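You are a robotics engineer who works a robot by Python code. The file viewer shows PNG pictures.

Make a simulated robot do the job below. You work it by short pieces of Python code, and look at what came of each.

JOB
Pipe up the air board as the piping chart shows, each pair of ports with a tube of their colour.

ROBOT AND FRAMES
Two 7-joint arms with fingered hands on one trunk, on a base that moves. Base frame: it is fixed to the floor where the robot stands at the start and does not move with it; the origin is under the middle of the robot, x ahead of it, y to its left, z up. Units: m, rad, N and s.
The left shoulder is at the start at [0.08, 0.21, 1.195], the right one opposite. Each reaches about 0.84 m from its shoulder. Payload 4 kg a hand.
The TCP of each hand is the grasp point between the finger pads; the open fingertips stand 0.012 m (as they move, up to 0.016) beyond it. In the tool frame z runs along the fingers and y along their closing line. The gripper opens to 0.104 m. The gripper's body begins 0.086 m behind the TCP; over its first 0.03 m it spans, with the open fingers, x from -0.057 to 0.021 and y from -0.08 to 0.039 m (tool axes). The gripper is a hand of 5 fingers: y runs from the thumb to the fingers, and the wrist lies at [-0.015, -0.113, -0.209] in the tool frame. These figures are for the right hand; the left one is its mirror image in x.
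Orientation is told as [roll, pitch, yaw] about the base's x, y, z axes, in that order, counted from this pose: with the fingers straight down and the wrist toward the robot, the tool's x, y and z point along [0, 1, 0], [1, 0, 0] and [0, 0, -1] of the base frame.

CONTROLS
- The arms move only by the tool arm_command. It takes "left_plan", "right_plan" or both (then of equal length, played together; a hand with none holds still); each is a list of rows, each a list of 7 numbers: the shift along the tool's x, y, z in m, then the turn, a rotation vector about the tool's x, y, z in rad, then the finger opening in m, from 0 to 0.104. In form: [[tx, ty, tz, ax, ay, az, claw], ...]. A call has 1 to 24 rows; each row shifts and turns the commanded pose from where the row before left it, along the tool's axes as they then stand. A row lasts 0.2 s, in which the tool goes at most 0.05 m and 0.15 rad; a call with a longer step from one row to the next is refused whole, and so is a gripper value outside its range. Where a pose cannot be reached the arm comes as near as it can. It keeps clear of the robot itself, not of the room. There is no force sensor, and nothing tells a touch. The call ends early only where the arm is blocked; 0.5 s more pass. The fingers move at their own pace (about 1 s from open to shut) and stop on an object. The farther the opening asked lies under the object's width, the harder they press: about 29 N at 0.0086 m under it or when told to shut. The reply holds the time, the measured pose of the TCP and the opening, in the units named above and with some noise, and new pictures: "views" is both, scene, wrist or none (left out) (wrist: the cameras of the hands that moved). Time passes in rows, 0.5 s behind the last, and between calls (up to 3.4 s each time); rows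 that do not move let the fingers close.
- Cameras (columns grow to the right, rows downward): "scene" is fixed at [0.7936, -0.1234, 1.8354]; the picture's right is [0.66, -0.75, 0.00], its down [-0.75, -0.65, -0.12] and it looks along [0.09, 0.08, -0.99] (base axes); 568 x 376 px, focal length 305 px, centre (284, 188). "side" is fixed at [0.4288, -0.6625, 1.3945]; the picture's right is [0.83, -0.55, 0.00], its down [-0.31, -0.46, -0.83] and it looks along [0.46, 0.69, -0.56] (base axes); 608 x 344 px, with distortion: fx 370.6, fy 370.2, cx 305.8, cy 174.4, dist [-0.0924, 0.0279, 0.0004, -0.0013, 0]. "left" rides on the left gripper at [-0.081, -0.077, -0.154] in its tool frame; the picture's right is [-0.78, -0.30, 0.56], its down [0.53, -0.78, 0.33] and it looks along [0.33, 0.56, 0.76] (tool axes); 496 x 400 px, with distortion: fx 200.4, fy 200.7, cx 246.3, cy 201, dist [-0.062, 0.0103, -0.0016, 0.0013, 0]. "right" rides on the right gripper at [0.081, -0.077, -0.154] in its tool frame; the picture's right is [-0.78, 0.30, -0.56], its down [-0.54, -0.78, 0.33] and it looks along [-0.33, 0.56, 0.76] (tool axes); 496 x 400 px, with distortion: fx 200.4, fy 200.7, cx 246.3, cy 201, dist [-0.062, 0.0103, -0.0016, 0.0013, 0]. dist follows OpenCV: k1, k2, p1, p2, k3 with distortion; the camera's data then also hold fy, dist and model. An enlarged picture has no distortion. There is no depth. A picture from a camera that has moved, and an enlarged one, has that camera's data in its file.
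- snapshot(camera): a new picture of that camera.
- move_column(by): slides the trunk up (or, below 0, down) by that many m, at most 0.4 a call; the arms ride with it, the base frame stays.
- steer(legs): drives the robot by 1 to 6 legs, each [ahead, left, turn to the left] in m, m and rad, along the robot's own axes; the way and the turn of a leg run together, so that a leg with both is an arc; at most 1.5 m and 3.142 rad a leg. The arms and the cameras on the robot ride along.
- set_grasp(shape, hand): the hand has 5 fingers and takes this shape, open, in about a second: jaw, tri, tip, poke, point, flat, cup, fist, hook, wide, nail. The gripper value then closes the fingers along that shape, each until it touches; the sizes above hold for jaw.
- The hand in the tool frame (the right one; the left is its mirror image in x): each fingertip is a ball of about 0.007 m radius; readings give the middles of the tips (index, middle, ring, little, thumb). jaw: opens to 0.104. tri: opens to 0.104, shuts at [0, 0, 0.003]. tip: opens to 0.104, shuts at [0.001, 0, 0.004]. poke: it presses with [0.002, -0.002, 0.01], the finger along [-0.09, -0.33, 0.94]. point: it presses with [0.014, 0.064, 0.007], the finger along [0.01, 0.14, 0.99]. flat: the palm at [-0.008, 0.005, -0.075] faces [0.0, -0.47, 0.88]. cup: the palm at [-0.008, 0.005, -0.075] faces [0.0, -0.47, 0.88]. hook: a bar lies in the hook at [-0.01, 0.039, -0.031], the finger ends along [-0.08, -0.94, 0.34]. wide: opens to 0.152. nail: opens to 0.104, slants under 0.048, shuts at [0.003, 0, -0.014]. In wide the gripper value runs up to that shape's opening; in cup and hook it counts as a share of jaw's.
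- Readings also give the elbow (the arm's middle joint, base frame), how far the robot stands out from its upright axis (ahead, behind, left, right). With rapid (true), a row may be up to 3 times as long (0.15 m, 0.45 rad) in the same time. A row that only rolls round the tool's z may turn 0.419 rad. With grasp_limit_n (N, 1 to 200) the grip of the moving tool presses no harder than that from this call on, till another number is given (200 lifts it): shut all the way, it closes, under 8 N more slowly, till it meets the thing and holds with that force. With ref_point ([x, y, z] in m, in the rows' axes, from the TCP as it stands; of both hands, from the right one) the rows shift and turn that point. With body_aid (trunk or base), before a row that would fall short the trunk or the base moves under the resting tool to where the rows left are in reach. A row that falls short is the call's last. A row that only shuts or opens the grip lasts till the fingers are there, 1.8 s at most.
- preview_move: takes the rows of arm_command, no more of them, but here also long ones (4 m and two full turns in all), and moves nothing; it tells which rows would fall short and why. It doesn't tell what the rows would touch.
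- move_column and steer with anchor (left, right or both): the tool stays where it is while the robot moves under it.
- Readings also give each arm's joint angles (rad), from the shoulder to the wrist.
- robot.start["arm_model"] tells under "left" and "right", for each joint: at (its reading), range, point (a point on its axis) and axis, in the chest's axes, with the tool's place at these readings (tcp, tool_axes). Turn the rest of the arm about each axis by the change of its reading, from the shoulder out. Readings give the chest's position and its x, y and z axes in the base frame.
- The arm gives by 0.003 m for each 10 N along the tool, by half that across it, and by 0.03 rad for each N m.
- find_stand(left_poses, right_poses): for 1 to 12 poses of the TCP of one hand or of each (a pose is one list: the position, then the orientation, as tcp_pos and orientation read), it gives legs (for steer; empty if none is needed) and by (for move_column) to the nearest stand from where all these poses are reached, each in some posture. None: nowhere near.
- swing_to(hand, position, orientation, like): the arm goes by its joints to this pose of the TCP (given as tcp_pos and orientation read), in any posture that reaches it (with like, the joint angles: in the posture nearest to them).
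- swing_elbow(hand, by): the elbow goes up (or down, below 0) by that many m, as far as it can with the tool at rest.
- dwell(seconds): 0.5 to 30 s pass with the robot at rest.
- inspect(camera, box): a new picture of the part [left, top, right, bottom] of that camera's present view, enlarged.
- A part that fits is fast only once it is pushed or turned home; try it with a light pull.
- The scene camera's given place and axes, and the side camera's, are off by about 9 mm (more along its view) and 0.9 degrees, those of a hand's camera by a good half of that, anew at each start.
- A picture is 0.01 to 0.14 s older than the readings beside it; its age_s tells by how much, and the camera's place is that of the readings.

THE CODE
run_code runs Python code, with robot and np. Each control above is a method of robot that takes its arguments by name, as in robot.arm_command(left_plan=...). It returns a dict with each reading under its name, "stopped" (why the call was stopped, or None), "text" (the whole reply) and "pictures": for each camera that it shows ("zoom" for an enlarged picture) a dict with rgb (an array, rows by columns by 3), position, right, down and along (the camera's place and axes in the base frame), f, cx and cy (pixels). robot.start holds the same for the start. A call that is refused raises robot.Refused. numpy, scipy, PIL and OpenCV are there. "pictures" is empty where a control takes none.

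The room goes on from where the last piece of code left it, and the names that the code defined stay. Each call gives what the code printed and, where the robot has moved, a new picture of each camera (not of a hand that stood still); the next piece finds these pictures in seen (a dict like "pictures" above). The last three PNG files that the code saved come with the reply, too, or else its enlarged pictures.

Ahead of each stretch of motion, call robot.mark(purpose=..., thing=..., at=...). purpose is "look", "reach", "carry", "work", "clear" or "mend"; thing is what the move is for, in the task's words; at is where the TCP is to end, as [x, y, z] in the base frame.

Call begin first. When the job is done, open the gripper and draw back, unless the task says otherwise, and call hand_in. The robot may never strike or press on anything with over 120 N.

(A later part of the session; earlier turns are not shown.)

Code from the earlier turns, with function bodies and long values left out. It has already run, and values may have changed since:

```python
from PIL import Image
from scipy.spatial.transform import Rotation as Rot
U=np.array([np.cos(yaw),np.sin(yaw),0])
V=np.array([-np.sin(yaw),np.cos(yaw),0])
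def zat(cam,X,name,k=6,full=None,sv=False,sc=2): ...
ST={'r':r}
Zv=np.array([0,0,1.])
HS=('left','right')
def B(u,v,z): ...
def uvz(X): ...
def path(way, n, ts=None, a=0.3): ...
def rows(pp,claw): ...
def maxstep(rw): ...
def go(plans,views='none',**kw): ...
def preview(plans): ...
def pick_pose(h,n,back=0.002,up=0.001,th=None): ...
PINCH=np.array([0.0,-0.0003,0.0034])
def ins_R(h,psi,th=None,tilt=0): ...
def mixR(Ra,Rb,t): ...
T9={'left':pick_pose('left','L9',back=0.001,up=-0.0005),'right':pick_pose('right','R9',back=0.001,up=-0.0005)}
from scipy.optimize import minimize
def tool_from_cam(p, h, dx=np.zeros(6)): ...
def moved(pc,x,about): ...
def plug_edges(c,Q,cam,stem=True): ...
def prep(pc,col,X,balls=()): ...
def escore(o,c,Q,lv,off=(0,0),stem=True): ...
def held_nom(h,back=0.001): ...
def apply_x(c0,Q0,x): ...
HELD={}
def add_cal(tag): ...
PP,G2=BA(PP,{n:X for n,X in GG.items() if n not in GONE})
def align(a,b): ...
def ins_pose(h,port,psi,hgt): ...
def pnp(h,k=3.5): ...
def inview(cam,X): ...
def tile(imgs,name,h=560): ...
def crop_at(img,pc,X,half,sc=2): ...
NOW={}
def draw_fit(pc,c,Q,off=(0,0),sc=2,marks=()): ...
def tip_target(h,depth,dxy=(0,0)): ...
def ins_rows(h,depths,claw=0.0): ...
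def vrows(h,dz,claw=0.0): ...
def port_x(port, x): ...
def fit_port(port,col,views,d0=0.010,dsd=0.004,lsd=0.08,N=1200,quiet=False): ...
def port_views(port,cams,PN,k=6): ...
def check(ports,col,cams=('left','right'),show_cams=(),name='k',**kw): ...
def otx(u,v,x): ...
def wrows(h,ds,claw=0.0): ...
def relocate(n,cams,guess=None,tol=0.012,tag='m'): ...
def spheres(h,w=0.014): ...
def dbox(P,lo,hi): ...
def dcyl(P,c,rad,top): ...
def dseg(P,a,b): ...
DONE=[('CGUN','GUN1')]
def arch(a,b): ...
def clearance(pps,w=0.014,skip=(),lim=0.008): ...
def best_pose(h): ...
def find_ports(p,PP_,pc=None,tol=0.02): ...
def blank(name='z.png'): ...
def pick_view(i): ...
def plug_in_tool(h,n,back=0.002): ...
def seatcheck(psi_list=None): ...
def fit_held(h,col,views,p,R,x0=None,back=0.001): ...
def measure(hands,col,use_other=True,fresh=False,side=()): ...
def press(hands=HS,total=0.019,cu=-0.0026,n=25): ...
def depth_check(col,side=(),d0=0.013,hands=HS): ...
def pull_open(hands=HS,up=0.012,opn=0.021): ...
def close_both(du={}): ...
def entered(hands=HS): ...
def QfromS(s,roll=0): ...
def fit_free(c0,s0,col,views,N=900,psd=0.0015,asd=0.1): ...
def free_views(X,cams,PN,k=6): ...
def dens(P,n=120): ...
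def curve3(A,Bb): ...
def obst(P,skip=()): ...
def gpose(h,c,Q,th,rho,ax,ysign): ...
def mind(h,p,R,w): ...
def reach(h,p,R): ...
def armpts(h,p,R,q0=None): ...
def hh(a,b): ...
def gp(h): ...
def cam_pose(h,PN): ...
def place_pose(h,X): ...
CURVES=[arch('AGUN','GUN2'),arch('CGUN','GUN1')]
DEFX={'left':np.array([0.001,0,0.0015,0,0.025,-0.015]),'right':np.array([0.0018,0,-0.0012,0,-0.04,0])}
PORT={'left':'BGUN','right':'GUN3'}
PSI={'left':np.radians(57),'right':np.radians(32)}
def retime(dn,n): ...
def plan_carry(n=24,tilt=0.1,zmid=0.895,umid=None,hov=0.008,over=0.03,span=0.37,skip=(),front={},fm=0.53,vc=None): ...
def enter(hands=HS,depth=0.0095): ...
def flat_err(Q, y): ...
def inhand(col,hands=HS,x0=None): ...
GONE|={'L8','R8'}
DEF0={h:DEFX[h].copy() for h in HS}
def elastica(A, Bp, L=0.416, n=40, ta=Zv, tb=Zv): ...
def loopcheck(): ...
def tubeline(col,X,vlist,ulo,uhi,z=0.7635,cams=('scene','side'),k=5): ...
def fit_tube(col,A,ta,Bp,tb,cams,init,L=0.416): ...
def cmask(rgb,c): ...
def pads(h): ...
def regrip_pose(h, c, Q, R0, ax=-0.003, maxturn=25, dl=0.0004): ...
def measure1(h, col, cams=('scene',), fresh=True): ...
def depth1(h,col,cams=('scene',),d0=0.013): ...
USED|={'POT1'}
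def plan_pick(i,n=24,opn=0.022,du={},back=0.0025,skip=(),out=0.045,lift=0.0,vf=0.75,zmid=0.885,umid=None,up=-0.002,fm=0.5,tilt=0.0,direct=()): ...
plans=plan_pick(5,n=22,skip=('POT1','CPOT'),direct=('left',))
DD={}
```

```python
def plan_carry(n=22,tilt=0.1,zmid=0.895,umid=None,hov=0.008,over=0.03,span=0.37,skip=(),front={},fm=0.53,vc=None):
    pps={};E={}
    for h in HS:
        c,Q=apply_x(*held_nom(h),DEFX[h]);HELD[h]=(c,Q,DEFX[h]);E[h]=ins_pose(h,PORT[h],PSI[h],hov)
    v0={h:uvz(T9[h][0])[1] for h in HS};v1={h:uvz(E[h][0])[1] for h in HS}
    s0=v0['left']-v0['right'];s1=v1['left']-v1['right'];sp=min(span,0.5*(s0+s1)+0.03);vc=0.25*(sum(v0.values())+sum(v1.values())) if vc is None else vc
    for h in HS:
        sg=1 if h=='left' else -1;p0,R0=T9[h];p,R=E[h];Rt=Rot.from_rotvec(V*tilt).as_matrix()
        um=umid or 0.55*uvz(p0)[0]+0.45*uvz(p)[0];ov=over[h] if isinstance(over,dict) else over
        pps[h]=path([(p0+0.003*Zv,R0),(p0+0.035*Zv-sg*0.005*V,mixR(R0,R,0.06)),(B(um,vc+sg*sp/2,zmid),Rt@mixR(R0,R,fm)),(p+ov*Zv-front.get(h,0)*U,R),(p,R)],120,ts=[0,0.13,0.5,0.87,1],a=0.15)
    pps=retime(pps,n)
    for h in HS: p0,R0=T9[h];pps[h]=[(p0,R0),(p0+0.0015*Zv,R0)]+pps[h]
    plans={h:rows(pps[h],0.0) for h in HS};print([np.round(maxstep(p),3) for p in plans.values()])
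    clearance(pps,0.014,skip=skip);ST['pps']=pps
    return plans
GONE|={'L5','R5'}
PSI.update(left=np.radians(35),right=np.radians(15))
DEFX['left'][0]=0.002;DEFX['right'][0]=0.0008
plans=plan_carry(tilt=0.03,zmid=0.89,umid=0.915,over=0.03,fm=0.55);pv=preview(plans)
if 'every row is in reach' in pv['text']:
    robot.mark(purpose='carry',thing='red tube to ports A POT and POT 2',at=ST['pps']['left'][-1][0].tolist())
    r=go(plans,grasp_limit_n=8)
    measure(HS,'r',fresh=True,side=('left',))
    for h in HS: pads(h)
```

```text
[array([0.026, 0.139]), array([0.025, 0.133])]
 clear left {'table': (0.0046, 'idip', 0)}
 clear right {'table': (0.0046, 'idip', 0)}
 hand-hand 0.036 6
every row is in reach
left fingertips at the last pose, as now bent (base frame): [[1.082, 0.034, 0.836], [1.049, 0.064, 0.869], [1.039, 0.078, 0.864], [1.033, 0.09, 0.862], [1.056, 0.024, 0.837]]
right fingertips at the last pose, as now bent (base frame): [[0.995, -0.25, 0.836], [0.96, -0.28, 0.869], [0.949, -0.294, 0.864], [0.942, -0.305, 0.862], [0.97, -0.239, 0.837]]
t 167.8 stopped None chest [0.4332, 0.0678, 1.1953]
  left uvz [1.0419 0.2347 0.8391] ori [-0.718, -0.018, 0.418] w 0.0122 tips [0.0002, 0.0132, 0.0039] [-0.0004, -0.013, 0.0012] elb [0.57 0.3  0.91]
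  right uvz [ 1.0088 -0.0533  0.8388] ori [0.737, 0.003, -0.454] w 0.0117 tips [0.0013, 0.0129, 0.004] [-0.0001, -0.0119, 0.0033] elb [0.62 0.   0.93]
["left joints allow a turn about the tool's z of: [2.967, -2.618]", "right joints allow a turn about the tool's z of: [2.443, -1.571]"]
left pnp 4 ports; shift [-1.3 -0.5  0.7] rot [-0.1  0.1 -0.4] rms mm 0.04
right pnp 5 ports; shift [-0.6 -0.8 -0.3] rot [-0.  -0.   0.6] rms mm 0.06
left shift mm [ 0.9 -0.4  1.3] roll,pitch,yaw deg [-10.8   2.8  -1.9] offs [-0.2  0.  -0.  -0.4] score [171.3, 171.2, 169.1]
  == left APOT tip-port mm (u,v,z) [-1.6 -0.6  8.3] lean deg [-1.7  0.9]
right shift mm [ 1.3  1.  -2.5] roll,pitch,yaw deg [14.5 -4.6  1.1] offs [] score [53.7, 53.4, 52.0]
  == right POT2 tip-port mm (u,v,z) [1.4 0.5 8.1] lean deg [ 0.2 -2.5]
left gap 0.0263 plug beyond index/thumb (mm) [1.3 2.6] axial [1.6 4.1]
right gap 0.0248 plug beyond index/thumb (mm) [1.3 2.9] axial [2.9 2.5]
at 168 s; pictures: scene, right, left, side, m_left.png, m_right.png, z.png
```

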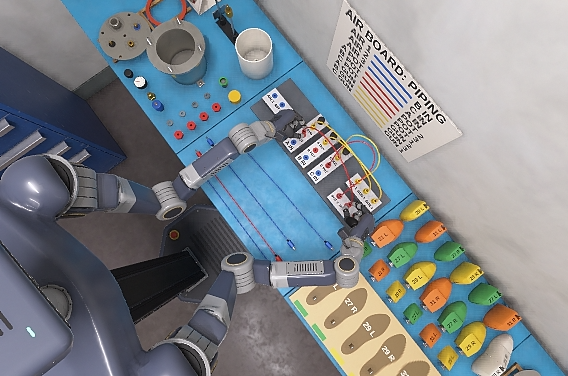

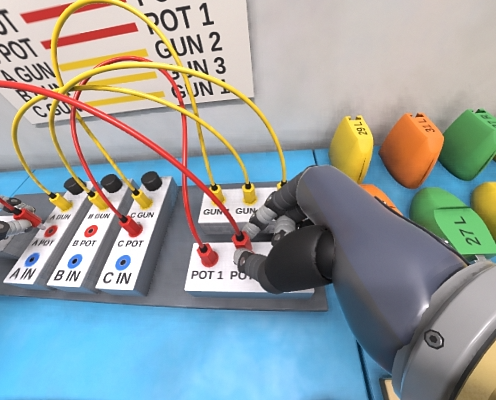

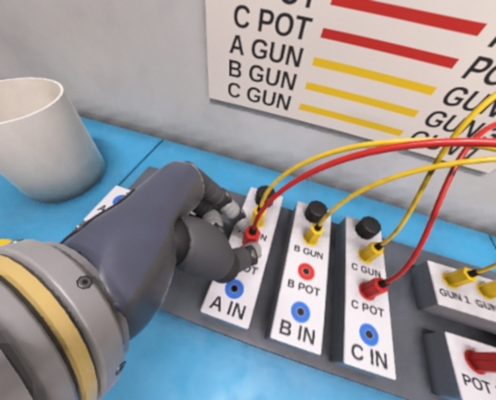

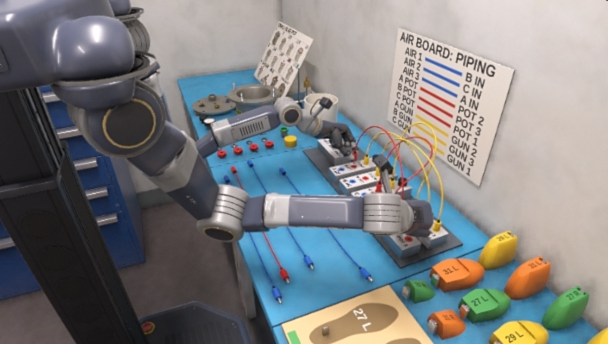

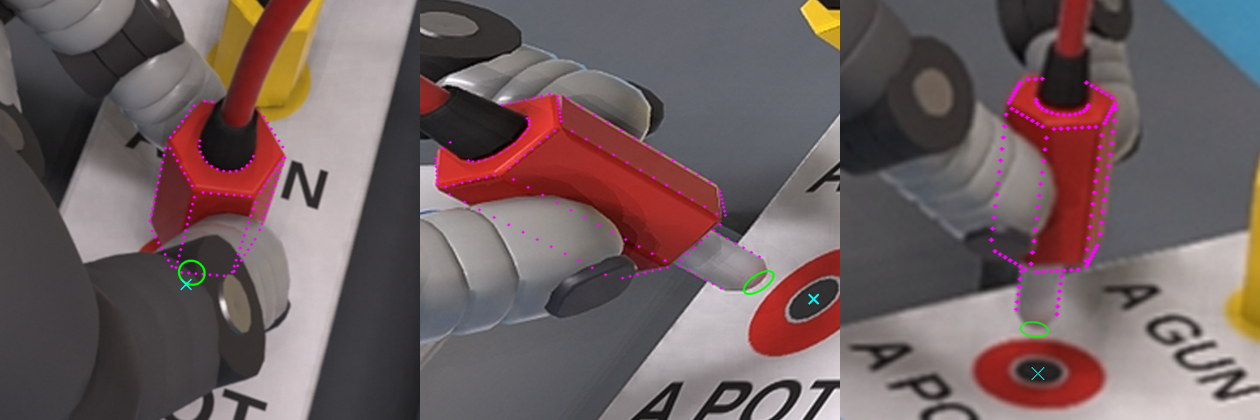

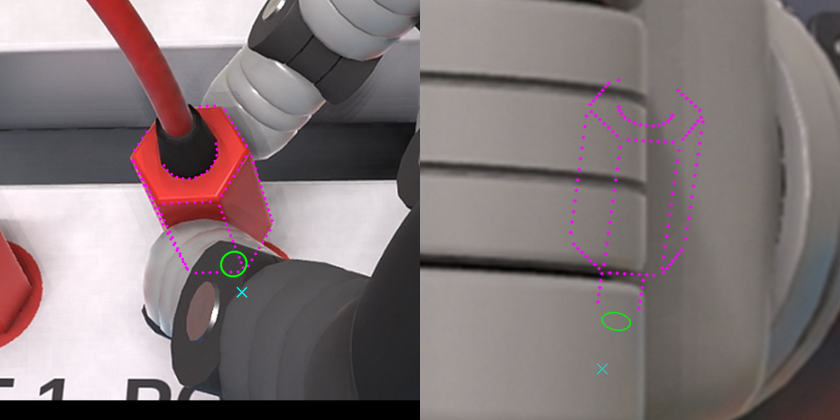

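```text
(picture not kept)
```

```python
measure1('right','r',fresh=False)
```

```text
right pnp 5 ports; shift [-0.6 -0.8 -0.3] rot [-0.  -0.   0.5] rms mm 0.05
right shift mm [ 1.   1.3 -2.8] roll,pitch,yaw deg [14.7 -2.7  3. ] offs [0.4 0.1] score [105.5, 105.5, 105.5]
  == right POT2 tip-port mm (u,v,z) [2.8 1.3 8.4] lean deg [ 2.5 -1.1]
right gap 0.0248 plug beyond index/thumb (mm) [1.6 3.1] axial [2.6 2.3]
at 168 s; pictures: m_right.png, z.png
```

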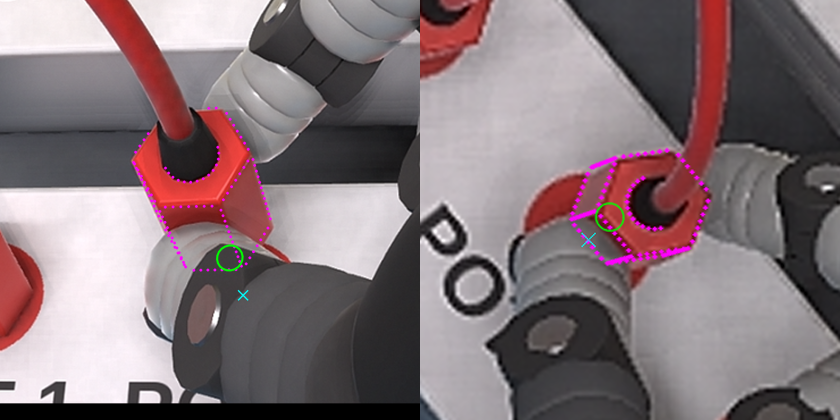

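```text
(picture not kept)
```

```python
N=NOW['right'];N['tip']=PP['POT2']+B(0.0019,0.0009,0.0083);sv=B(np.radians(0.8),np.radians(-1.9),-1);N['s']=sv/np.linalg.norm(sv)
plans={'left':ins_rows('left',[-0.005,-0.002,0.001,0.004,0.0058,0.0068]),'right':ins_rows('right',[-0.005,-0.002,0.001,0.0035,0.005,0.0058])}
robot.mark(purpose='work',thing='red plugs into ports A POT and POT 2',at=tip_target('left',0.007)[0].tolist())
r=go(plans,grasp_limit_n=8)
measure(('left',),'r',side=('left',));pads('left');measure1('right','r',fresh=False);entered()
```

```text
t 169.5 stopped None chest [0.4329, 0.0678, 1.1953]
  left uvz [1.0425 0.2357 0.8252] ori [-0.746, -0.027, 0.42] w 0.0122 tips [-0.0013, 0.0133, 0.0033] [0.0002, -0.0132, 0.0029] elb [0.56 0.31 0.91]
  right uvz [ 1.0067 -0.0557  0.8239] ori [0.765, 0.022, -0.457] w 0.005 tips [0.0015, 0.0084, 0.0043] [-0.0007, -0.0064, 0.0022] elb [ 0.62 -0.    0.93]
["left joints allow a turn about the tool's z of: [2.793, -2.618]", "right joints allow a turn about the tool's z of: [2.269, -1.396]"]
left pnp 5 ports; shift [-1.3  0.4  0.8] rot [ 0.7 -0.1 -0.4] rms mm 0.03
right pnp 4 ports; shift [-0.9  0.8  0.2] rot [0.  0.1 0.8] rms mm 0.04
left shift mm [ 0.4 -0.1  1.6] roll,pitch,yaw deg [-13.1   1.9  -0.9] offs [-0.2  0.  -0.4 -0.2] score [164.9, 164.5, 160.8]
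  == left APOT tip-port mm (u,v,z) [ 0.3  0.1 -5.1] lean deg [ 1.  -0.3]
left gap 0.0265 plug beyond index/thumb (mm) [0.9 2.3] axial [2.6 1.9]
right pnp 4 ports; shift [-0.9  0.9  0.2] rot [0.  0.1 0.7] rms mm 0.03
right shift mm [ 1.7  1.7 -3.7] roll,pitch,yaw deg [19.3  2.3 -0.6] offs [-0.  -1.1] score [20.1, 20.1, 19.9]
  == right POT2 tip-port mm (u,v,z) [ 1.   3.3 -5.5] lean deg [-0.2  6.3]
right gap 0.0151 plug beyond index/thumb (mm) [2.2 5.2] axial [3.2 3.4]
entered False
at 189 s; pictures: scene, right, left, side, m_left.png, m_right.png, z.png
```

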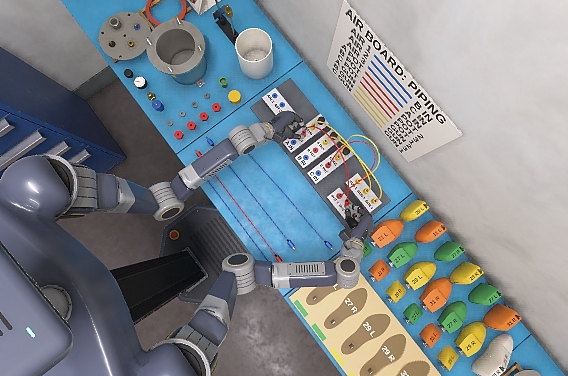

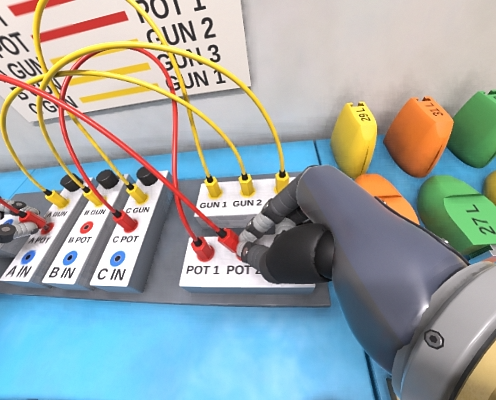

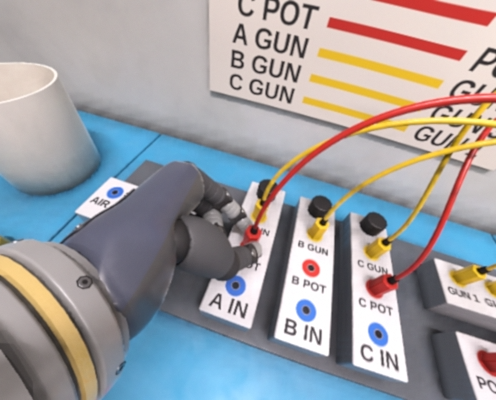

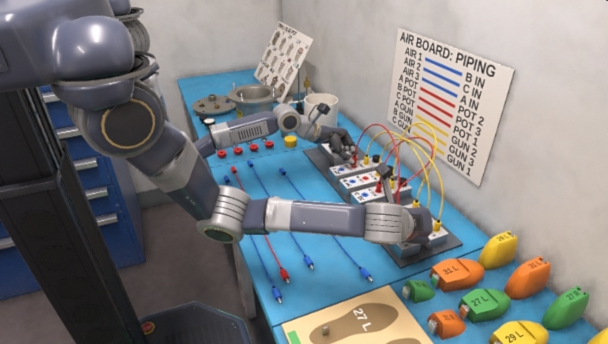

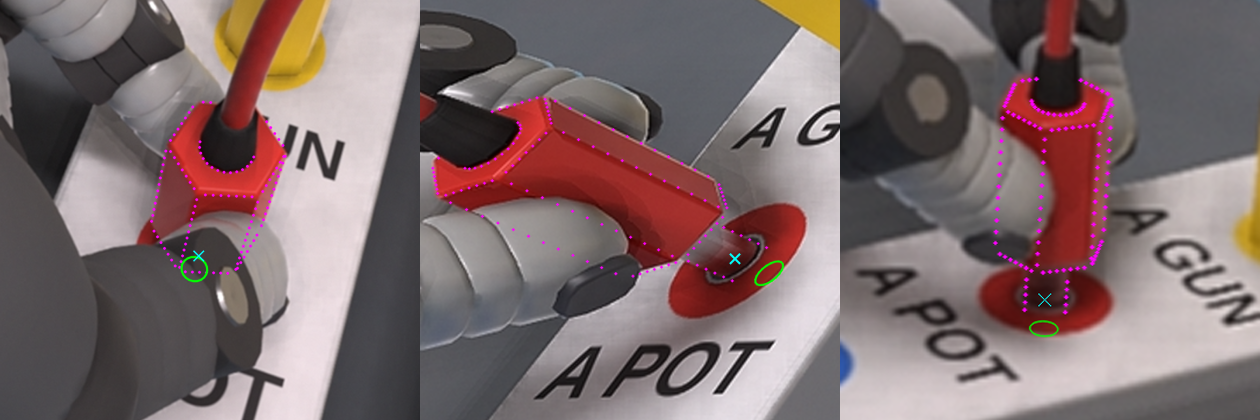

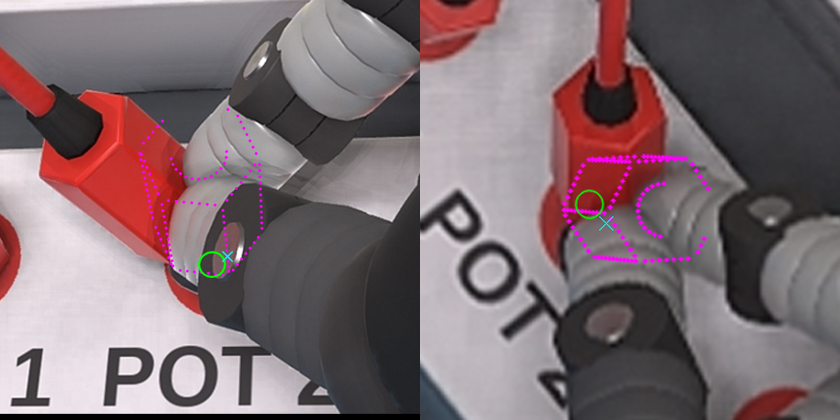

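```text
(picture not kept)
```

```python
h='right';PN={'right':pnp('right')}
s0=B(-0.08,-0.38,-0.92);s0/=np.linalg.norm(s0);c0=PP['POT2']-0.003*Zv-0.026*s0
vs=free_views(c0,['right','scene'],PN);c1,Q1=fit_free(c0,s0,'r',vs,psd=0.0015,asd=0.1,N=1500)
print('tip-port',(uvz(c1+0.026*Q1[:,0]-PP['POT2'])*1e3).round(1),'lean',np.degrees(np.arccos(-Q1[2,0])).round(1))
tile([crop_at(draw_fit(v,c1,Q1,marks=[PP['POT2']],sc=3),v,c1,0.035,3) for v in vs],'a.png',520);blank('b.png');blank()
```

```text
right pnp 4 ports; shift [-0.9  0.9  0.2] rot [0.1 0.1 0.7] rms mm 0.03
centre [ 1.0133 -0.0378  0.8206] stem dir [ 0.0246 -0.302  -0.953 ] tip [ 1.0139 -0.0457  0.7958] roll -12 score [100, 85] offs [ 0.   0.1  0.1 -0. ]
tip-port [ 5.6  4.1 -4.5] lean 17.6
at 198 s; pictures: a.png, b.png, z.png
```

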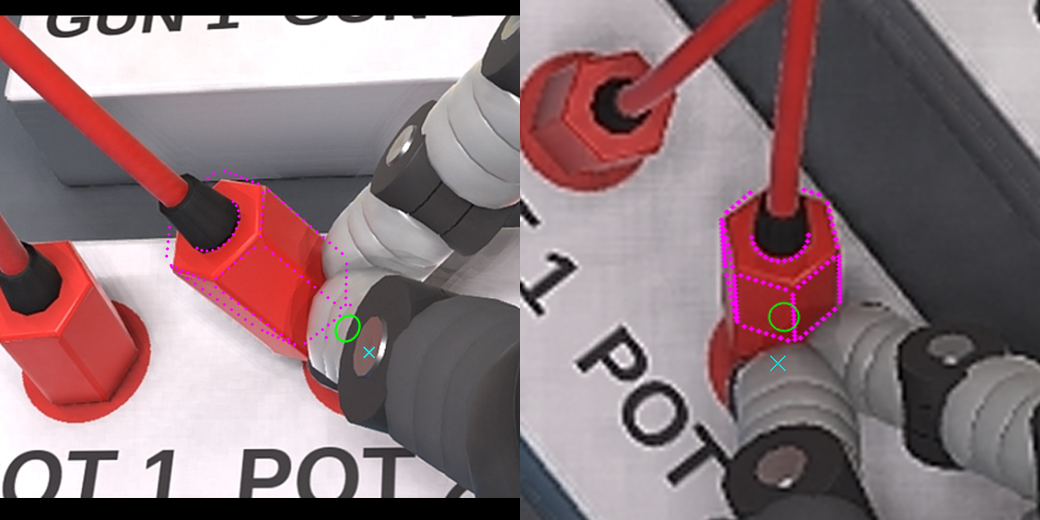

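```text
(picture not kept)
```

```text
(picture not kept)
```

```python
def fit_lean(port,col,views,N=3000,amax=0.8):
    O=[prep(v,col,PP[port]+0.015*Zv) for v in views];n=len(O)
    def pose_(x):
        s=B(x[4],x[5],-1);s/=np.linalg.norm(s);Q=align(-Zv,s)@np.stack([-Zv,U,np.cross(-Zv,U)],1)@Rot.from_rotvec([x[3],0,0]).as_matrix()
        return PP[port]+B(x[0],x[1],0)+(x[2]-0.026)*s,Q
    sd=np.r_[0.001,0.001,0.003,10,1,1,[0.0005]*(2*n)];sc=np.r_[[0.001]*3,0.15,0.05,0.05,[0.001]*(2*n)];mu=np.zeros(len(sd));mu[2]=0.004
    def cost(y,lv):
        x=y*sc;c,Q=pose_(x);return -sum(escore(o,c,Q,lv,x[6+2*i:8+2*i],stem=False) for i,o in enumerate(O))+0.7*np.sum(((x-mu)/sd)**2)
    rg=np.random.default_rng(1);C=[]
    for i in range(N):
        x=mu.copy();x[:3]+=rg.normal(size=3)*[0.0007,0.0007,0.0015];x[3]=rg.uniform(-0.53,0.53);x[4:6]=rg.uniform(-amax,amax,2);C.append((cost(x/sc,0),x/sc))
    C.sort(key=lambda t:t[0])
    def nm(y,lv,st,it): return minimize(cost,y,args=(lv,),method='Nelder-Mead',options=dict(initial_simplex=np.vstack([y,y+st*np.eye(len(y))]),maxfev=it,xatol=0.02,fatol=0.02,adaptive=True))
    S=sorted([nm(y,0,0.7,350) for _,y in C[:8]],key=lambda s:s.fun);S=sorted([nm(nm(s.x,1,0.4,400).x,1,0.25,400) for s in S[:3]],key=lambda s:s.fun)
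    x=S[0].x*sc;c,Q=pose_(x)
    print(port,'mouth off',(x[:2]*1e3).round(1),'depth',round(x[2]*1e3,1),'stem',uvz(Q[:,0]),'lean',np.degrees(np.arccos(-Q[2,0])).round(1),'centre',uvz(c),'score',[round(float(-s.fun)) for s in S],'offs',(x[6:]*1e3).round(1))
    tile([crop_at(draw_fit(v,c,Q,marks=[PP[port]],sc=3),v,c,0.035,3) for v in views],'a.png',520);blank('b.png');blank()
    return c,Q
vs=free_views(c0,['right','scene'],PN);c1,Q1=fit_lean('POT2','r',vs)
```

```text
POT2 mouth off [ 1.1 -0.4] depth 3.2 stem [-0.1092 -0.4466 -0.8881] lean 27.4 centre [ 1.012  -0.0399  0.8206] score [102, 102, 100] offs [-0.3 -0.1  0.3  0.1]
at 204 s; pictures: a.png, b.png, z.png
```

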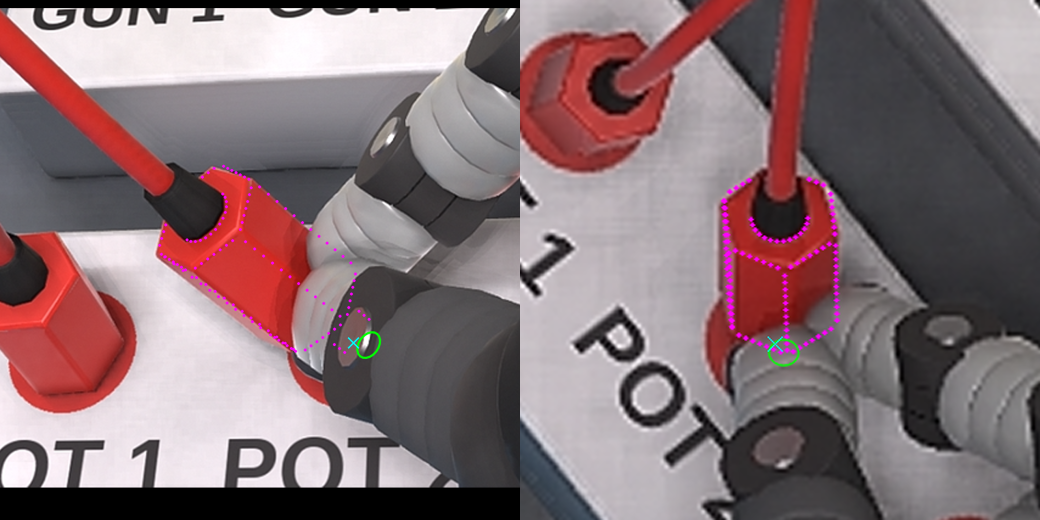

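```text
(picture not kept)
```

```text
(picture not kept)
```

```python
h='right';pc_,Rc_=cam_pose(h,PN);print('plug in tool',((c1-pc_)@Rc_*1e3).round(1))
TH=np.radians(44)
cand={}
for mt in(0,10,20,30):
    p,R=regrip_pose(h,c1,Q1,Rc_,ax=-0.0035,maxturn=mt,dl=0.0);Ra=align(Q1[:,0],-Zv);tip=c1+0.026*Q1[:,0];R2=Ra@R;p2=PP['POT2']-0.014*Zv+Ra@(p-tip);cand[mt]=(p,R)
    print(mt,'turn',np.degrees(Rot.from_matrix(Rc_.T@R).magnitude()).round(1),'d',(uvz(p-pc_)*1e3).round(1),mind(h,p,R,0.024),reach(h,p,R),'| psi',-np.degrees(np.arctan2(*uvz(R2[:,1])[1::-1])).round(0),mind(h,p2,R2,0.021),reach(h,p2,R2))
TH=np.radians(40)
```

```text
plug in tool [ 8.1  0.7 15. ]
right off flats by -22.0 new psi 14.7
0 turn 27.2 d [ 5.6 15.9  1.4] ((0.0129, 'POT1', 'tt'), (0.0377, 'tube0', 'ipip')) (0.0001, 0.84) | psi 15.0 ((0.0075, 'blkPOT', 'tt'), (0.0514, 'tube0', 'idip')) (0.0, 0.81)
right off flats by -22.0 new psi 23.6
10 turn 29.0 d [ 5.1 15.9  1.4] ((0.0101, 'POT1', 'tt'), (0.0436, 'tube0', 'ipip')) (0.0001, 0.97) | psi 25.0 ((0.0075, 'blkPOT', 'tt'), (0.0549, 'tube0', 'idip')) (0.0, 0.97)
right off flats by -22.0 new psi 32.6
20 turn 33.7 d [ 4.7 16.1  1.4] ((0.0072, 'POT1', 'tt'), (0.0492, 'tube0', 'idip')) (0.0001, 1.06) | psi 35.0 ((0.0075, 'blkPOT', 'tt'), (0.0582, 'tube0', 'it')) (0.0001, 1.08)
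right off flats by -22.0 new psi 34.5
30 turn 34.9 d [ 4.6 16.1  1.4] ((0.0067, 'POT1', 'tt'), (0.0499, 'tube0', 'idip')) (0.0002, 1.06) | psi 37.0 ((0.0075, 'blkPOT', 'tt'), (0.0587, 'tube0', 'it')) (0.0001, 1.07)
at 204 s; pictures: none, as the robot has not moved
```

```python
TH=np.radians(44);p,R=regrip_pose(h,c1,Q1,Rc_,ax=-0.0035,maxturn=18,dl=0.0);TH=np.radians(40)
pp=path([(pc_,Rc_),(p,R)],6,a=0.25);pl=[[0,0,0,0,0,0,0.024]]+rows(pp,0.024);print(maxstep(pl))
for a,b in pp: print(((c1-a)@b*1e3).round(1),(Q1[:,0]@b).round(2),mind(h,a,b,0.024)[0])
robot.mark(purpose='mend',thing='loose red plug in port POT 2',at=p.tolist())
r=go({h:pl})
PN={'right':pnp('right')};vs=free_views(c1,['right','scene'],PN);c2,Q2=fit_lean('POT2','r',vs)
pc_,Rc_=cam_pose(h,PN);d=c2-(pc_+Rc_@np.array([0,-0.0007,0.0036]));s=Q2[:,0];y=Rc_[:,1];print('plug-pinch axial,y,third',(np.array([d@s,d@y,d@np.cross(s,y)])*1e3).round(1),'s.y',s@y)
```

```text
right off flats by -22.0 new psi 30.8
(np.float64(0.003364568260388745), np.float64(0.11382275326778697))
[ 8.1  0.7 15. ] [-0.95  0.03  0.32] (0.0147, 'blkPOT', 'it')
[ 7.5  0.2 13.5] [-0.93  0.03  0.37] (0.0149, 'blkPOT', 'it')
[ 5.8 -0.6 11.1] [-0.89  0.04  0.45] (0.0146, 'blkPOT', 'tt')
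[ 3.8 -1.1  9. ] [-0.84  0.03  0.54] (0.0142, 'blkPOT', 'tt')
[ 1.4 -1.1  7.4] [-0.79  0.03  0.61] (0.0136, 'blkPOT', 'tt')
[-1.1 -0.9  6.4] [-0.73  0.01  0.68] (0.0098, 'POT1', 'tt')
[-2.4 -0.7  6.1] [-0.69  0.    0.72] (0.0078, 'POT1', 'tt')
t 207.3 stopped None chest [0.4328, 0.0682, 1.1953]
  left uvz [1.0418 0.2362 0.8246] ori [-0.745, -0.025, 0.42] w 0.0099 tips [-0.0013, 0.0133, 0.0033] [-0.0011, -0.014, 0.0032] elb [0.56 0.31 0.91]
  right uvz [ 1.0127 -0.0394  0.826 ] ori [0.312, -0.148, -0.729] w 0.0228 tips [0.0002, 0.0184, 0.0046] [-0.0004, -0.0202, 0.0027] elb [0.57 0.03 0.92]
["right joints allow a turn about the tool's z of: [2.618, -3.316]"]
right pnp 1 ports; shift [-0.2  0.2 -0. ] rot [0.  0.  0.1] rms mm 0.01
POT2 mouth off [2.8 0.5] depth 3.6 stem [-0.6163 -0.4179 -0.6674] lean 48.1 centre [ 1.025  -0.0399  0.8153] score [63, 39, 39] offs [-0.4  0.6  0.6 -0. ]
plug-pinch axial,y,third [-1.7 10.3 -9.7] s.y -0.40990298885554616
at 207 s; pictures: scene, right, side, a.png, b.png, z.png
```

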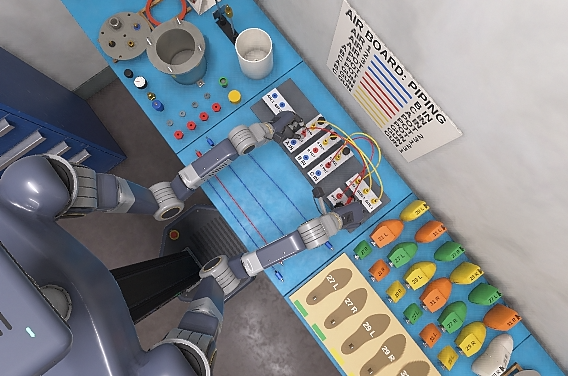

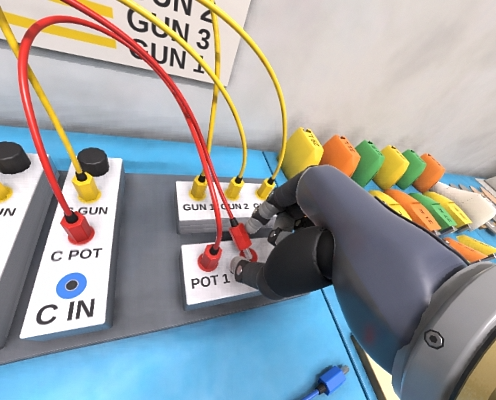

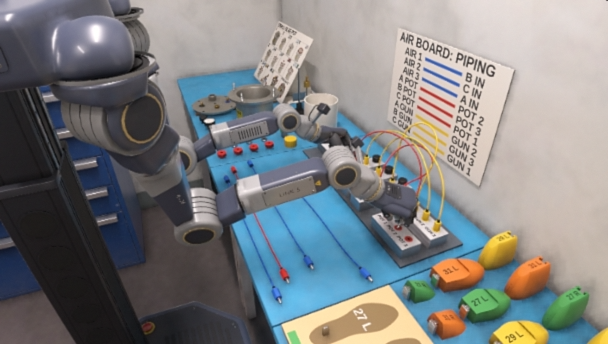

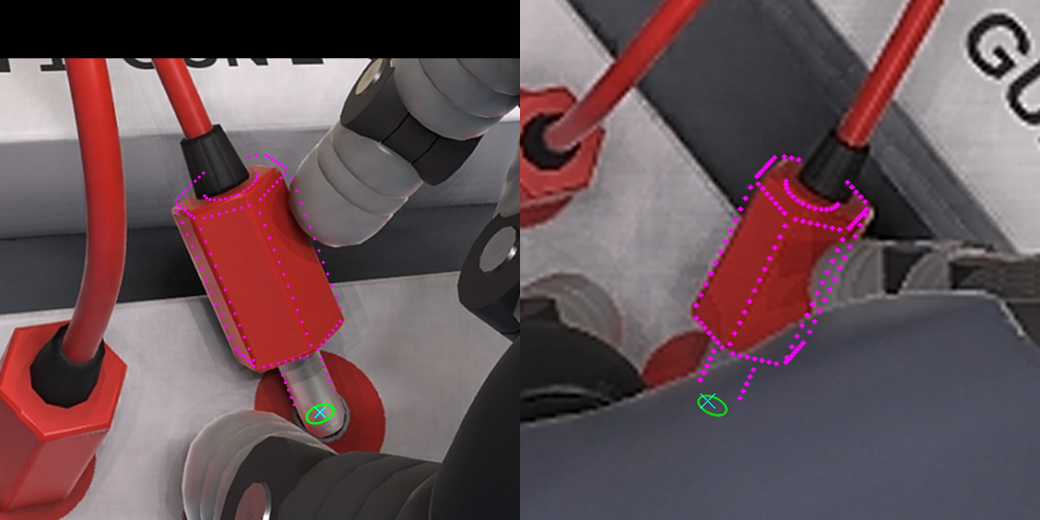

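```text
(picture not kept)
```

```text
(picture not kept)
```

```python
c3,Q3=fit_free(c2+0.002*Zv,Q2[:,0],'r',vs,psd=0.002,asd=0.12,N=2000)
print('tip-port',(uvz(c3+0.026*Q3[:,0]-PP['POT2'])*1e3).round(1),'lean',np.degrees(np.arccos(-Q3[2,0])).round(1))
tile([crop_at(draw_fit(v,c3,Q3,marks=[PP['POT2']],sc=3),v,c3,0.035,3) for v in vs],'a.png',520)
ims=[np.asarray(zat(cam,B(1.06,0.06,0.88),'tmp',k=k_)['rgb']).astype(np.uint8) for cam,k_ in(('side',3),('scene',3.2))];tile(ims,'b.png',520);blank()
```

```text
centre [ 1.0258 -0.0408  0.812 ] stem dir [-0.7926 -0.3847 -0.473 ] tip [ 1.0052 -0.0508  0.7997] roll -10 score [122, 121] offs [ 0.1  0.1 -0.2  0.1]
tip-port [-3.1 -1.  -0.6] lean 61.8
at 207 s; pictures: a.png, b.png, z.png
```

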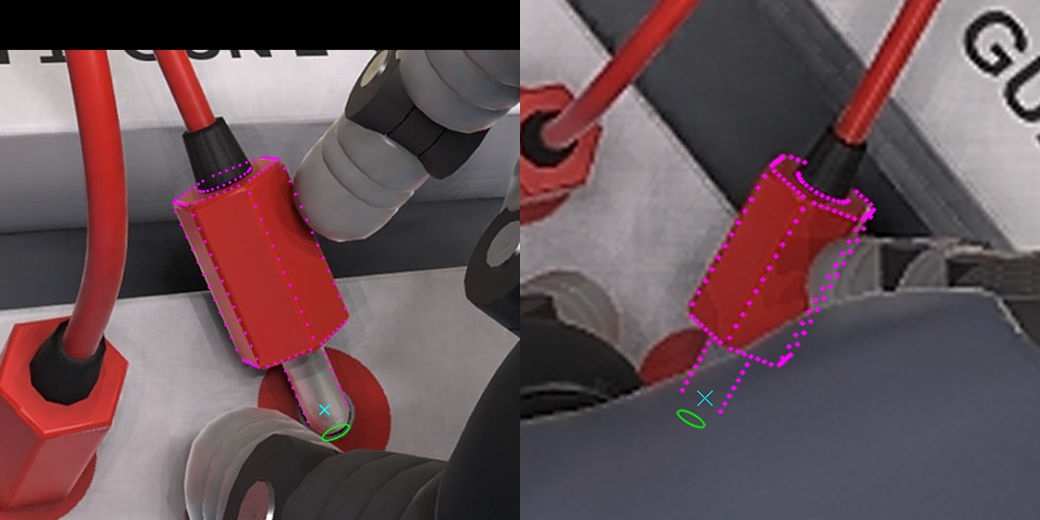

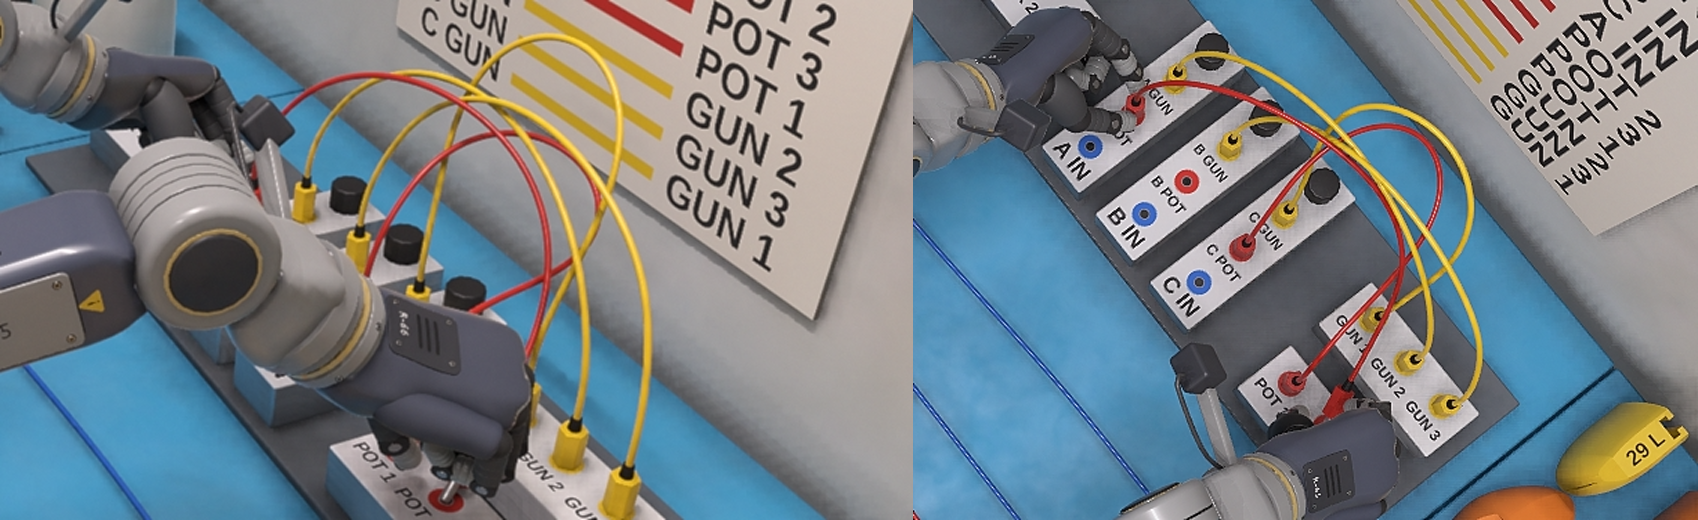

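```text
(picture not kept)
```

```python
h='right'
CR1=fit_tube('r',uvz(PP['CPOT'])+[0,0,0.032],np.array([0,0,1.]),uvz(PP['POT1'])+[0,0,0.032],np.array([0,0,1.]),['left','right','scene','side'],[(1.06,0.11,0.91),(1.13,0.09,0.96),(1.14,0.02,0.95),(1.04,-0.01,0.91)])
print(CR1[::5].round(3));Image.open('a.png').save('b.png')
s3=uvz(Q3[:,0]);CR2=fit_tube('r',uvz(PP['APOT'])+[0,0,0.041],np.array([0,0,1.]),uvz(c3)-0.02*s3,-s3,['left','right','scene','side'],[(1.06,0.21,0.92),(1.10,0.14,0.96),(1.12,0.06,0.93),(1.09,0.0,0.86)])
print(CR2[::5].round(3))
CURVES[:]=CURVES[:2]+[CR1];DONE.remove(('CPOT','POT1'));DONE2=[('CPOT','POT1')]
for th in(45,50,55,60,65):
  for rho in(-45,-30,-15,0,15,30,45):
    for ys in(1,):
        p,R=gpose(h,c3,Q3,np.radians(th),np.radians(rho),-0.005,ys);y=R[:,1];a=np.degrees(np.arctan2(y@Q3[:,2],y@Q3[:,1]));e=(a%60)-30
        print(th,rho,'off flats',round(e),'y',uvz(y).round(2),'turn',round(np.degrees(Rot.from_matrix(Rc_.T@R).magnitude())),mind(h,p,R,0.021),reach(h,p,R))
```

```text
[[ 1.044  0.096  0.832]
 [ 1.052  0.1    0.866]
 [ 1.075  0.105  0.893]
 [ 1.107  0.102  0.921]
 [ 1.127  0.084  0.936]
 [ 1.122  0.05   0.924]
 [ 1.108  0.019  0.904]
 [ 1.098  0.008  0.89 ]
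 [ 1.072  0.003  0.878]
 [ 1.027 -0.004  0.859]]
[[ 1.044  0.232  0.841]
 [ 1.06   0.216  0.885]
 [ 1.083  0.185  0.922]
 [ 1.088  0.155  0.943]
 [ 1.089  0.124  0.951]
 [ 1.101  0.087  0.946]
 [ 1.112  0.05   0.929]
 [ 1.109  0.02   0.899]
 [ 1.093 -0.003  0.867]
 [ 1.067 -0.02   0.839]]
45 -45 off flats -1 y [ 0.61 -0.49 -0.62] turn 53 ((-0.0186, 'archBGUN', 'palm'), (0.0008, 'tube0', 'ipp')) (0.0024, 0.02)
45 -30 off flats 14 y [ 0.59 -0.68 -0.44] turn 48 ((-0.0042, 'archBGUN', 'palm'), (-0.0037, 'tube1', 'stalk')) (0.0003, 0.35)
45 -15 off flats 29 y [ 0.53 -0.82 -0.23] turn 47 ((-0.0025, 'archBGUN', 'cam'), (-0.0023, 'tube2', 'tmcp')) (0.0003, 0.45)
45 0 off flats -16 y [ 0.44 -0.9  -0.  ] turn 50 ((-0.0014, 'archBGUN', 'cam'), (-0.007, 'tube2', 'tmcp')) (0.0003, 0.37)
45 15 off flats -1 y [ 0.31 -0.92  0.23] turn 57 ((-0.0088, 'archBGUN', 'stalk'), (-0.0155, 'tube2', 'cam')) (0.001, 0.04)
45 30 off flats 14 y [ 0.17 -0.88  0.44] turn 67 ((-0.0053, 'archBGUN', 'stalk'), (0.0034, 'tube2', 'cam')) (0.0202, 0.02)
45 45 off flats 29 y [ 0.01 -0.78  0.62] turn 78 ((-0.004, 'blkPOT', 'tt'), (-0.0064, 'tube0', 'wrist')) (0.0449, 0.02)
50 -45 off flats -1 y [ 0.61 -0.49 -0.62] turn 51 ((-0.012, 'archBGUN', 'palm'), (0.0031, 'tube1', 'cam')) (0.0004, 0.21)
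50 -30 off flats 14 y [ 0.59 -0.68 -0.44] turn 45 ((0.0007, 'archBGUN', 'palm'), (-0.0071, 'tube1', 'stalk')) (0.0002, 0.51)
50 -15 off flats 29 y [ 0.53 -0.82 -0.23] turn 43 ((-0.0072, 'archBGUN', 'cam'), (-0.0043, 'tube1', 'cam')) (0.0002, 0.52)
50 0 off flats -16 y [ 0.44 -0.9  -0.  ] turn 47 ((-0.0127, 'archBGUN', 'cam'), (-0.0128, 'tube0', 'cam')) (0.0002, 0.5)
50 15 off flats -1 y [ 0.31 -0.92  0.23] turn 54 ((-0.0077, 'archBGUN', 'cam'), (-0.007, 'tube2', 'cam')) (0.0004, 0.36)
50 30 off flats 14 y [ 0.17 -0.88  0.44] turn 64 ((-0.0021, 'archBGUN', 'stalk'), (-0.0052, 'tube2', 'cam')) (0.0092, 0.02)
50 45 off flats 29 y [ 0.01 -0.78  0.62] turn 75 ((-0.0047, 'archBGUN', 'stalk'), (-0.001, 'tube2', 'rdip')) (0.0348, 0.02)
55 -45 off flats -1 y [ 0.61 -0.49 -0.62] turn 49 ((-0.0047, 'archBGUN', 'palm'), (0.0035, 'tube1', 'cam')) (0.0003, 0.37)
55 -30 off flats 14 y [ 0.59 -0.68 -0.44] turn 43 ((0.0061, 'POT1', 'tt'), (-0.0102, 'tube1', 'cam')) (0.0002, 0.53)
55 -15 off flats 29 y [ 0.53 -0.82 -0.23] turn 41 ((-0.0049, 'archBGUN', 'cam'), (-0.0032, 'tube1', 'cam')) (0.0002, 0.55)
55 0 off flats -16 y [ 0.44 -0.9  -0.  ] turn 44 ((-0.0153, 'archBGUN', 'cam'), (-0.0237, 'tube1', 'cam')) (0.0002, 0.55)
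55 15 off flats -1 y [ 0.31 -0.92  0.23] turn 51 ((-0.0224, 'archBGUN', 'cam'), (-0.0169, 'tube0', 'cam')) (0.0003, 0.48)
55 30 off flats 14 y [ 0.17 -0.88  0.44] turn 61 ((-0.0121, 'archBGUN', 'cam'), (-0.0045, 'tube2', 'cam')) (0.0008, 0.12)
55 45 off flats 29 y [ 0.01 -0.78  0.62] turn 72 ((-0.004, 'blkPOT', 'tt'), (0.0015, 'tube2', 'rdip')) (0.025, 0.02)
60 -45 off flats -1 y [ 0.61 -0.49 -0.62] turn 48 ((-0.0003, 'archBGUN', 'imcp'), (0.0112, 'tube1', 'cam')) (0.0002, 0.5)
60 -30 off flats 14 y [ 0.59 -0.68 -0.44] turn 41 ((0.0061, 'POT1', 'tt'), (-0.02, 'tube1', 'cam')) (0.0001, 0.55)
60 -15 off flats 29 y [ 0.53 -0.82 -0.23] turn 38 ((0.0034, 'archBGUN', 'cam'), (0.0023, 'tube1', 'cam')) (0.0001, 0.59)
60 0 off flats -16 y [ 0.44 -0.9  -0.  ] turn 41 ((-0.0046, 'archBGUN', 'cam'), (-0.0119, 'tube1', 'cam')) (0.0002, 0.6)
60 15 off flats -1 y [ 0.31 -0.92  0.23] turn 48 ((-0.0118, 'archBGUN', 'cam'), (-0.0115, 'tube0', 'cam')) (0.0002, 0.54)
60 30 off flats 14 y [ 0.17 -0.88  0.44] turn 58 ((-0.0165, 'archBGUN', 'cam'), (-0.0005, 'tube0', 'cam')) (0.0004, 0.38)
60 45 off flats 29 y [ 0.01 -0.78  0.62] turn 70 ((-0.0124, 'archBGUN', 'cam'), (0.0021, 'tube2', 'mdip')) (0.0157, 0.02)
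65 -45 off flats -1 y [ 0.61 -0.49 -0.62] turn 48 ((0.0005, 'archBGUN', 'imcp'), (0.0159, 'tube2', 'tt')) (0.0002, 0.51)
65 -30 off flats 14 y [ 0.59 -0.68 -0.44] turn 40 ((0.0061, 'POT1', 'tt'), (-0.0063, 'tube1', 'cam')) (0.0001, 0.57)
65 -15 off flats 29 y [ 0.53 -0.82 -0.23] turn 36 ((0.0045, 'POT1', 'tt'), (0.0014, 'tube1', 'cam')) (0.0001, 0.64)
65 0 off flats -16 y [ 0.44 -0.9  -0.  ] turn 38 ((0.0015, 'POT1', 'tip'), (-0.0054, 'tube2', 'tm')) (0.0001, 0.66)
65 15 off flats -1 y [ 0.31 -0.92  0.23] turn 45 ((-0.0036, 'POT1', 'tip'), (-0.0053, 'tube2', 'tm')) (0.0002, 0.6)
65 30 off flats 14 y [ 0.17 -0.88  0.44] turn 56 ((-0.0037, 'archBGUN', 'cam'), (0.0025, 'tube2', 'tm')) (0.0003, 0.47)
65 45 off flats 29 y [ 0.01 -0.78  0.62] turn 68 ((-0.0117, 'archBGUN', 'cam'), (0.0032, 'tube2', 'mdip')) (0.0068, 0.02)
at 207 s; pictures: none, as the robot has not moved
```

```python
up=np.array([0,0,1.]);T=lambda n:uvz(PP[n])+[0,0,0.032]
CY3=fit_tube('y',T('BGUN'),up,T('GUN3'),up,['left','right','scene','side'],[(1.095,0.15,0.92),(1.11,0.08,0.975),(1.115,-0.01,0.975),(1.10,-0.085,0.92)]);Image.open('a.png').save('b.png');print(CY3[::5].round(3))
CY2=fit_tube('y',T('AGUN'),up,T('GUN2'),up,['left','right','scene','side'],[(1.095,0.21,0.91),(1.11,0.14,0.96),(1.115,0.04,0.96),(1.10,-0.03,0.91)]);print(CY2[::5].round(3))
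CURVES[:]=[CY2,CURVES[1],CR1,CY3];DONE2.append(('BGUN','GUN3'));DONE.remove(('BGUN','GUN3'))
def dcurve(h,p,R,w,C):
    nm,S,rad=spheres(h,w);P=np.array([uvz(x) for x in p+S@R.T]);d=np.linalg.norm(P[:,None]-C[None],axis=2).min(1)-rad-0.002;j=d.argmin();return round(float(d[j]),4),nm[j]
for th in(50,55,60):
  for rho in(-55,-45,-38):
        p,R=gpose(h,c3,Q3,np.radians(th),np.radians(rho),-0.005,1)
        print(th,rho,'z',uvz(R[:,2]).round(2),mind(h,p,R,0.021),dcurve(h,p,R,0.021,CR2),reach(h,p,R))
for th in(50,55,60):
  for psi in(15,30,45,60,75):
        R=ins_R(h,np.radians(psi),np.radians(th));p=PP['POT2']+(0.012+0.005-0.002)*Zv-R@PINCH;print('final',th,psi,mind(h,p,R,0.016)[0],reach(h,p,R))
```

```text
[[ 1.086  0.164  0.832]
 [ 1.087  0.16   0.879]
 [ 1.092  0.144  0.923]
 [ 1.101  0.112  0.95 ]
 [ 1.105  0.072  0.963]
 [ 1.097  0.033  0.967]
 [ 1.089 -0.005  0.959]
 [ 1.091 -0.044  0.937]
 [ 1.093 -0.073  0.905]
 [ 1.09  -0.088  0.866]]
[[ 1.086  0.232  0.832]
 [ 1.095  0.219  0.876]
 [ 1.106  0.189  0.916]
 [ 1.102  0.151  0.943]
 [ 1.098  0.113  0.956]
 [ 1.106  0.078  0.956]
 [ 1.112  0.043  0.947]
 [ 1.104  0.007  0.93 ]
 [ 1.093 -0.024  0.903]
 [ 1.089 -0.044  0.866]]
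50 -55 z [-0.6   0.41 -0.69] ((-0.0009, 'blkGUN', 'idip'), (-0.0158, 'tube3', 'palm')) (0.0122, 'tt') (0.0095, 0.02)
50 -45 z [-0.52  0.35 -0.78] ((0.0025, 'blkGUN', 'idip'), (-0.0078, 'tube3', 'palm')) (0.0122, 'tt') (0.0004, 0.21)
50 -38 z [-0.46  0.3  -0.84] ((0.0051, 'blkGUN', 'idip'), (-0.0015, 'tube3', 'palm')) (0.0122, 'tt') (0.0003, 0.39)
55 -55 z [-0.55  0.48 -0.69] ((-0.0007, 'blkGUN', 'idip'), (-0.0082, 'tube3', 'palm')) (0.0122, 'tt') (0.0037, 0.02)
55 -45 z [-0.46  0.42 -0.78] ((0.0028, 'blkGUN', 'idip'), (-0.0002, 'tube3', 'palm')) (0.0122, 'tt') (0.0003, 0.37)
55 -38 z [-0.4   0.37 -0.84] ((0.0055, 'blkGUN', 'idip'), (-0.0079, 'tube1', 'cam')) (0.0122, 'tt') (0.0002, 0.52)
60 -55 z [-0.49  0.55 -0.67] ((-0.0004, 'blkGUN', 'idip'), (-0.0034, 'tube3', 'imcp')) (0.0122, 'tt') (0.0005, 0.14)
60 -45 z [-0.4   0.49 -0.78] ((0.0031, 'blkGUN', 'idip'), (0.0006, 'tube3', 'imcp')) (0.0122, 'tt') (0.0002, 0.5)
60 -38 z [-0.34  0.43 -0.84] ((0.0058, 'blkGUN', 'idip'), (-0.0037, 'tube1', 'cam')) (0.0122, 'tt') (0.0002, 0.52)
final 50 15 (0.0034, 'blkPOT', 'lpip') (0.0001, 0.78)
final 50 30 (0.0033, 'blkPOT', 'lpip') (0.0001, 1.09)
final 50 45 (0.0057, 'blkPOT', 'lpip') (0.0001, 1.05)
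final 50 60 (0.0068, 'blkPOT', 'tt') (0.0001, 0.7)
final 50 75 (0.0068, 'blkPOT', 'tt') (0.0002, 0.84)
final 55 15 (-0.0024, 'blkPOT', 'lpip') (0.0001, 0.76)
final 55 30 (-0.0025, 'blkPOT', 'lpip') (0.0001, 1.09)
final 55 45 (0.0011, 'blkPOT', 'lpip') (0.0001, 1.07)
final 55 60 (0.0043, 'blkPOT', 'rpip') (0.0001, 0.65)
final 55 75 (0.0066, 'blkPOT', 'rpip') (0.0003, 0.85)
final 60 15 (-0.0082, 'blkPOT', 'lpip') (0.0001, 0.73)
final 60 30 (-0.0082, 'blkPOT', 'lpip') (0.0002, 1.09)
final 60 45 (-0.002, 'blkPOT', 'lpip') (0.0001, 1.11)
final 60 60 (0.0001, 'blkPOT', 'rpip') (0.0001, 0.6)
final 60 75 (0.003, 'blkPOT', 'rpip') (0.0003, 0.73)
at 207 s; pictures: none, as the robot has not moved
```

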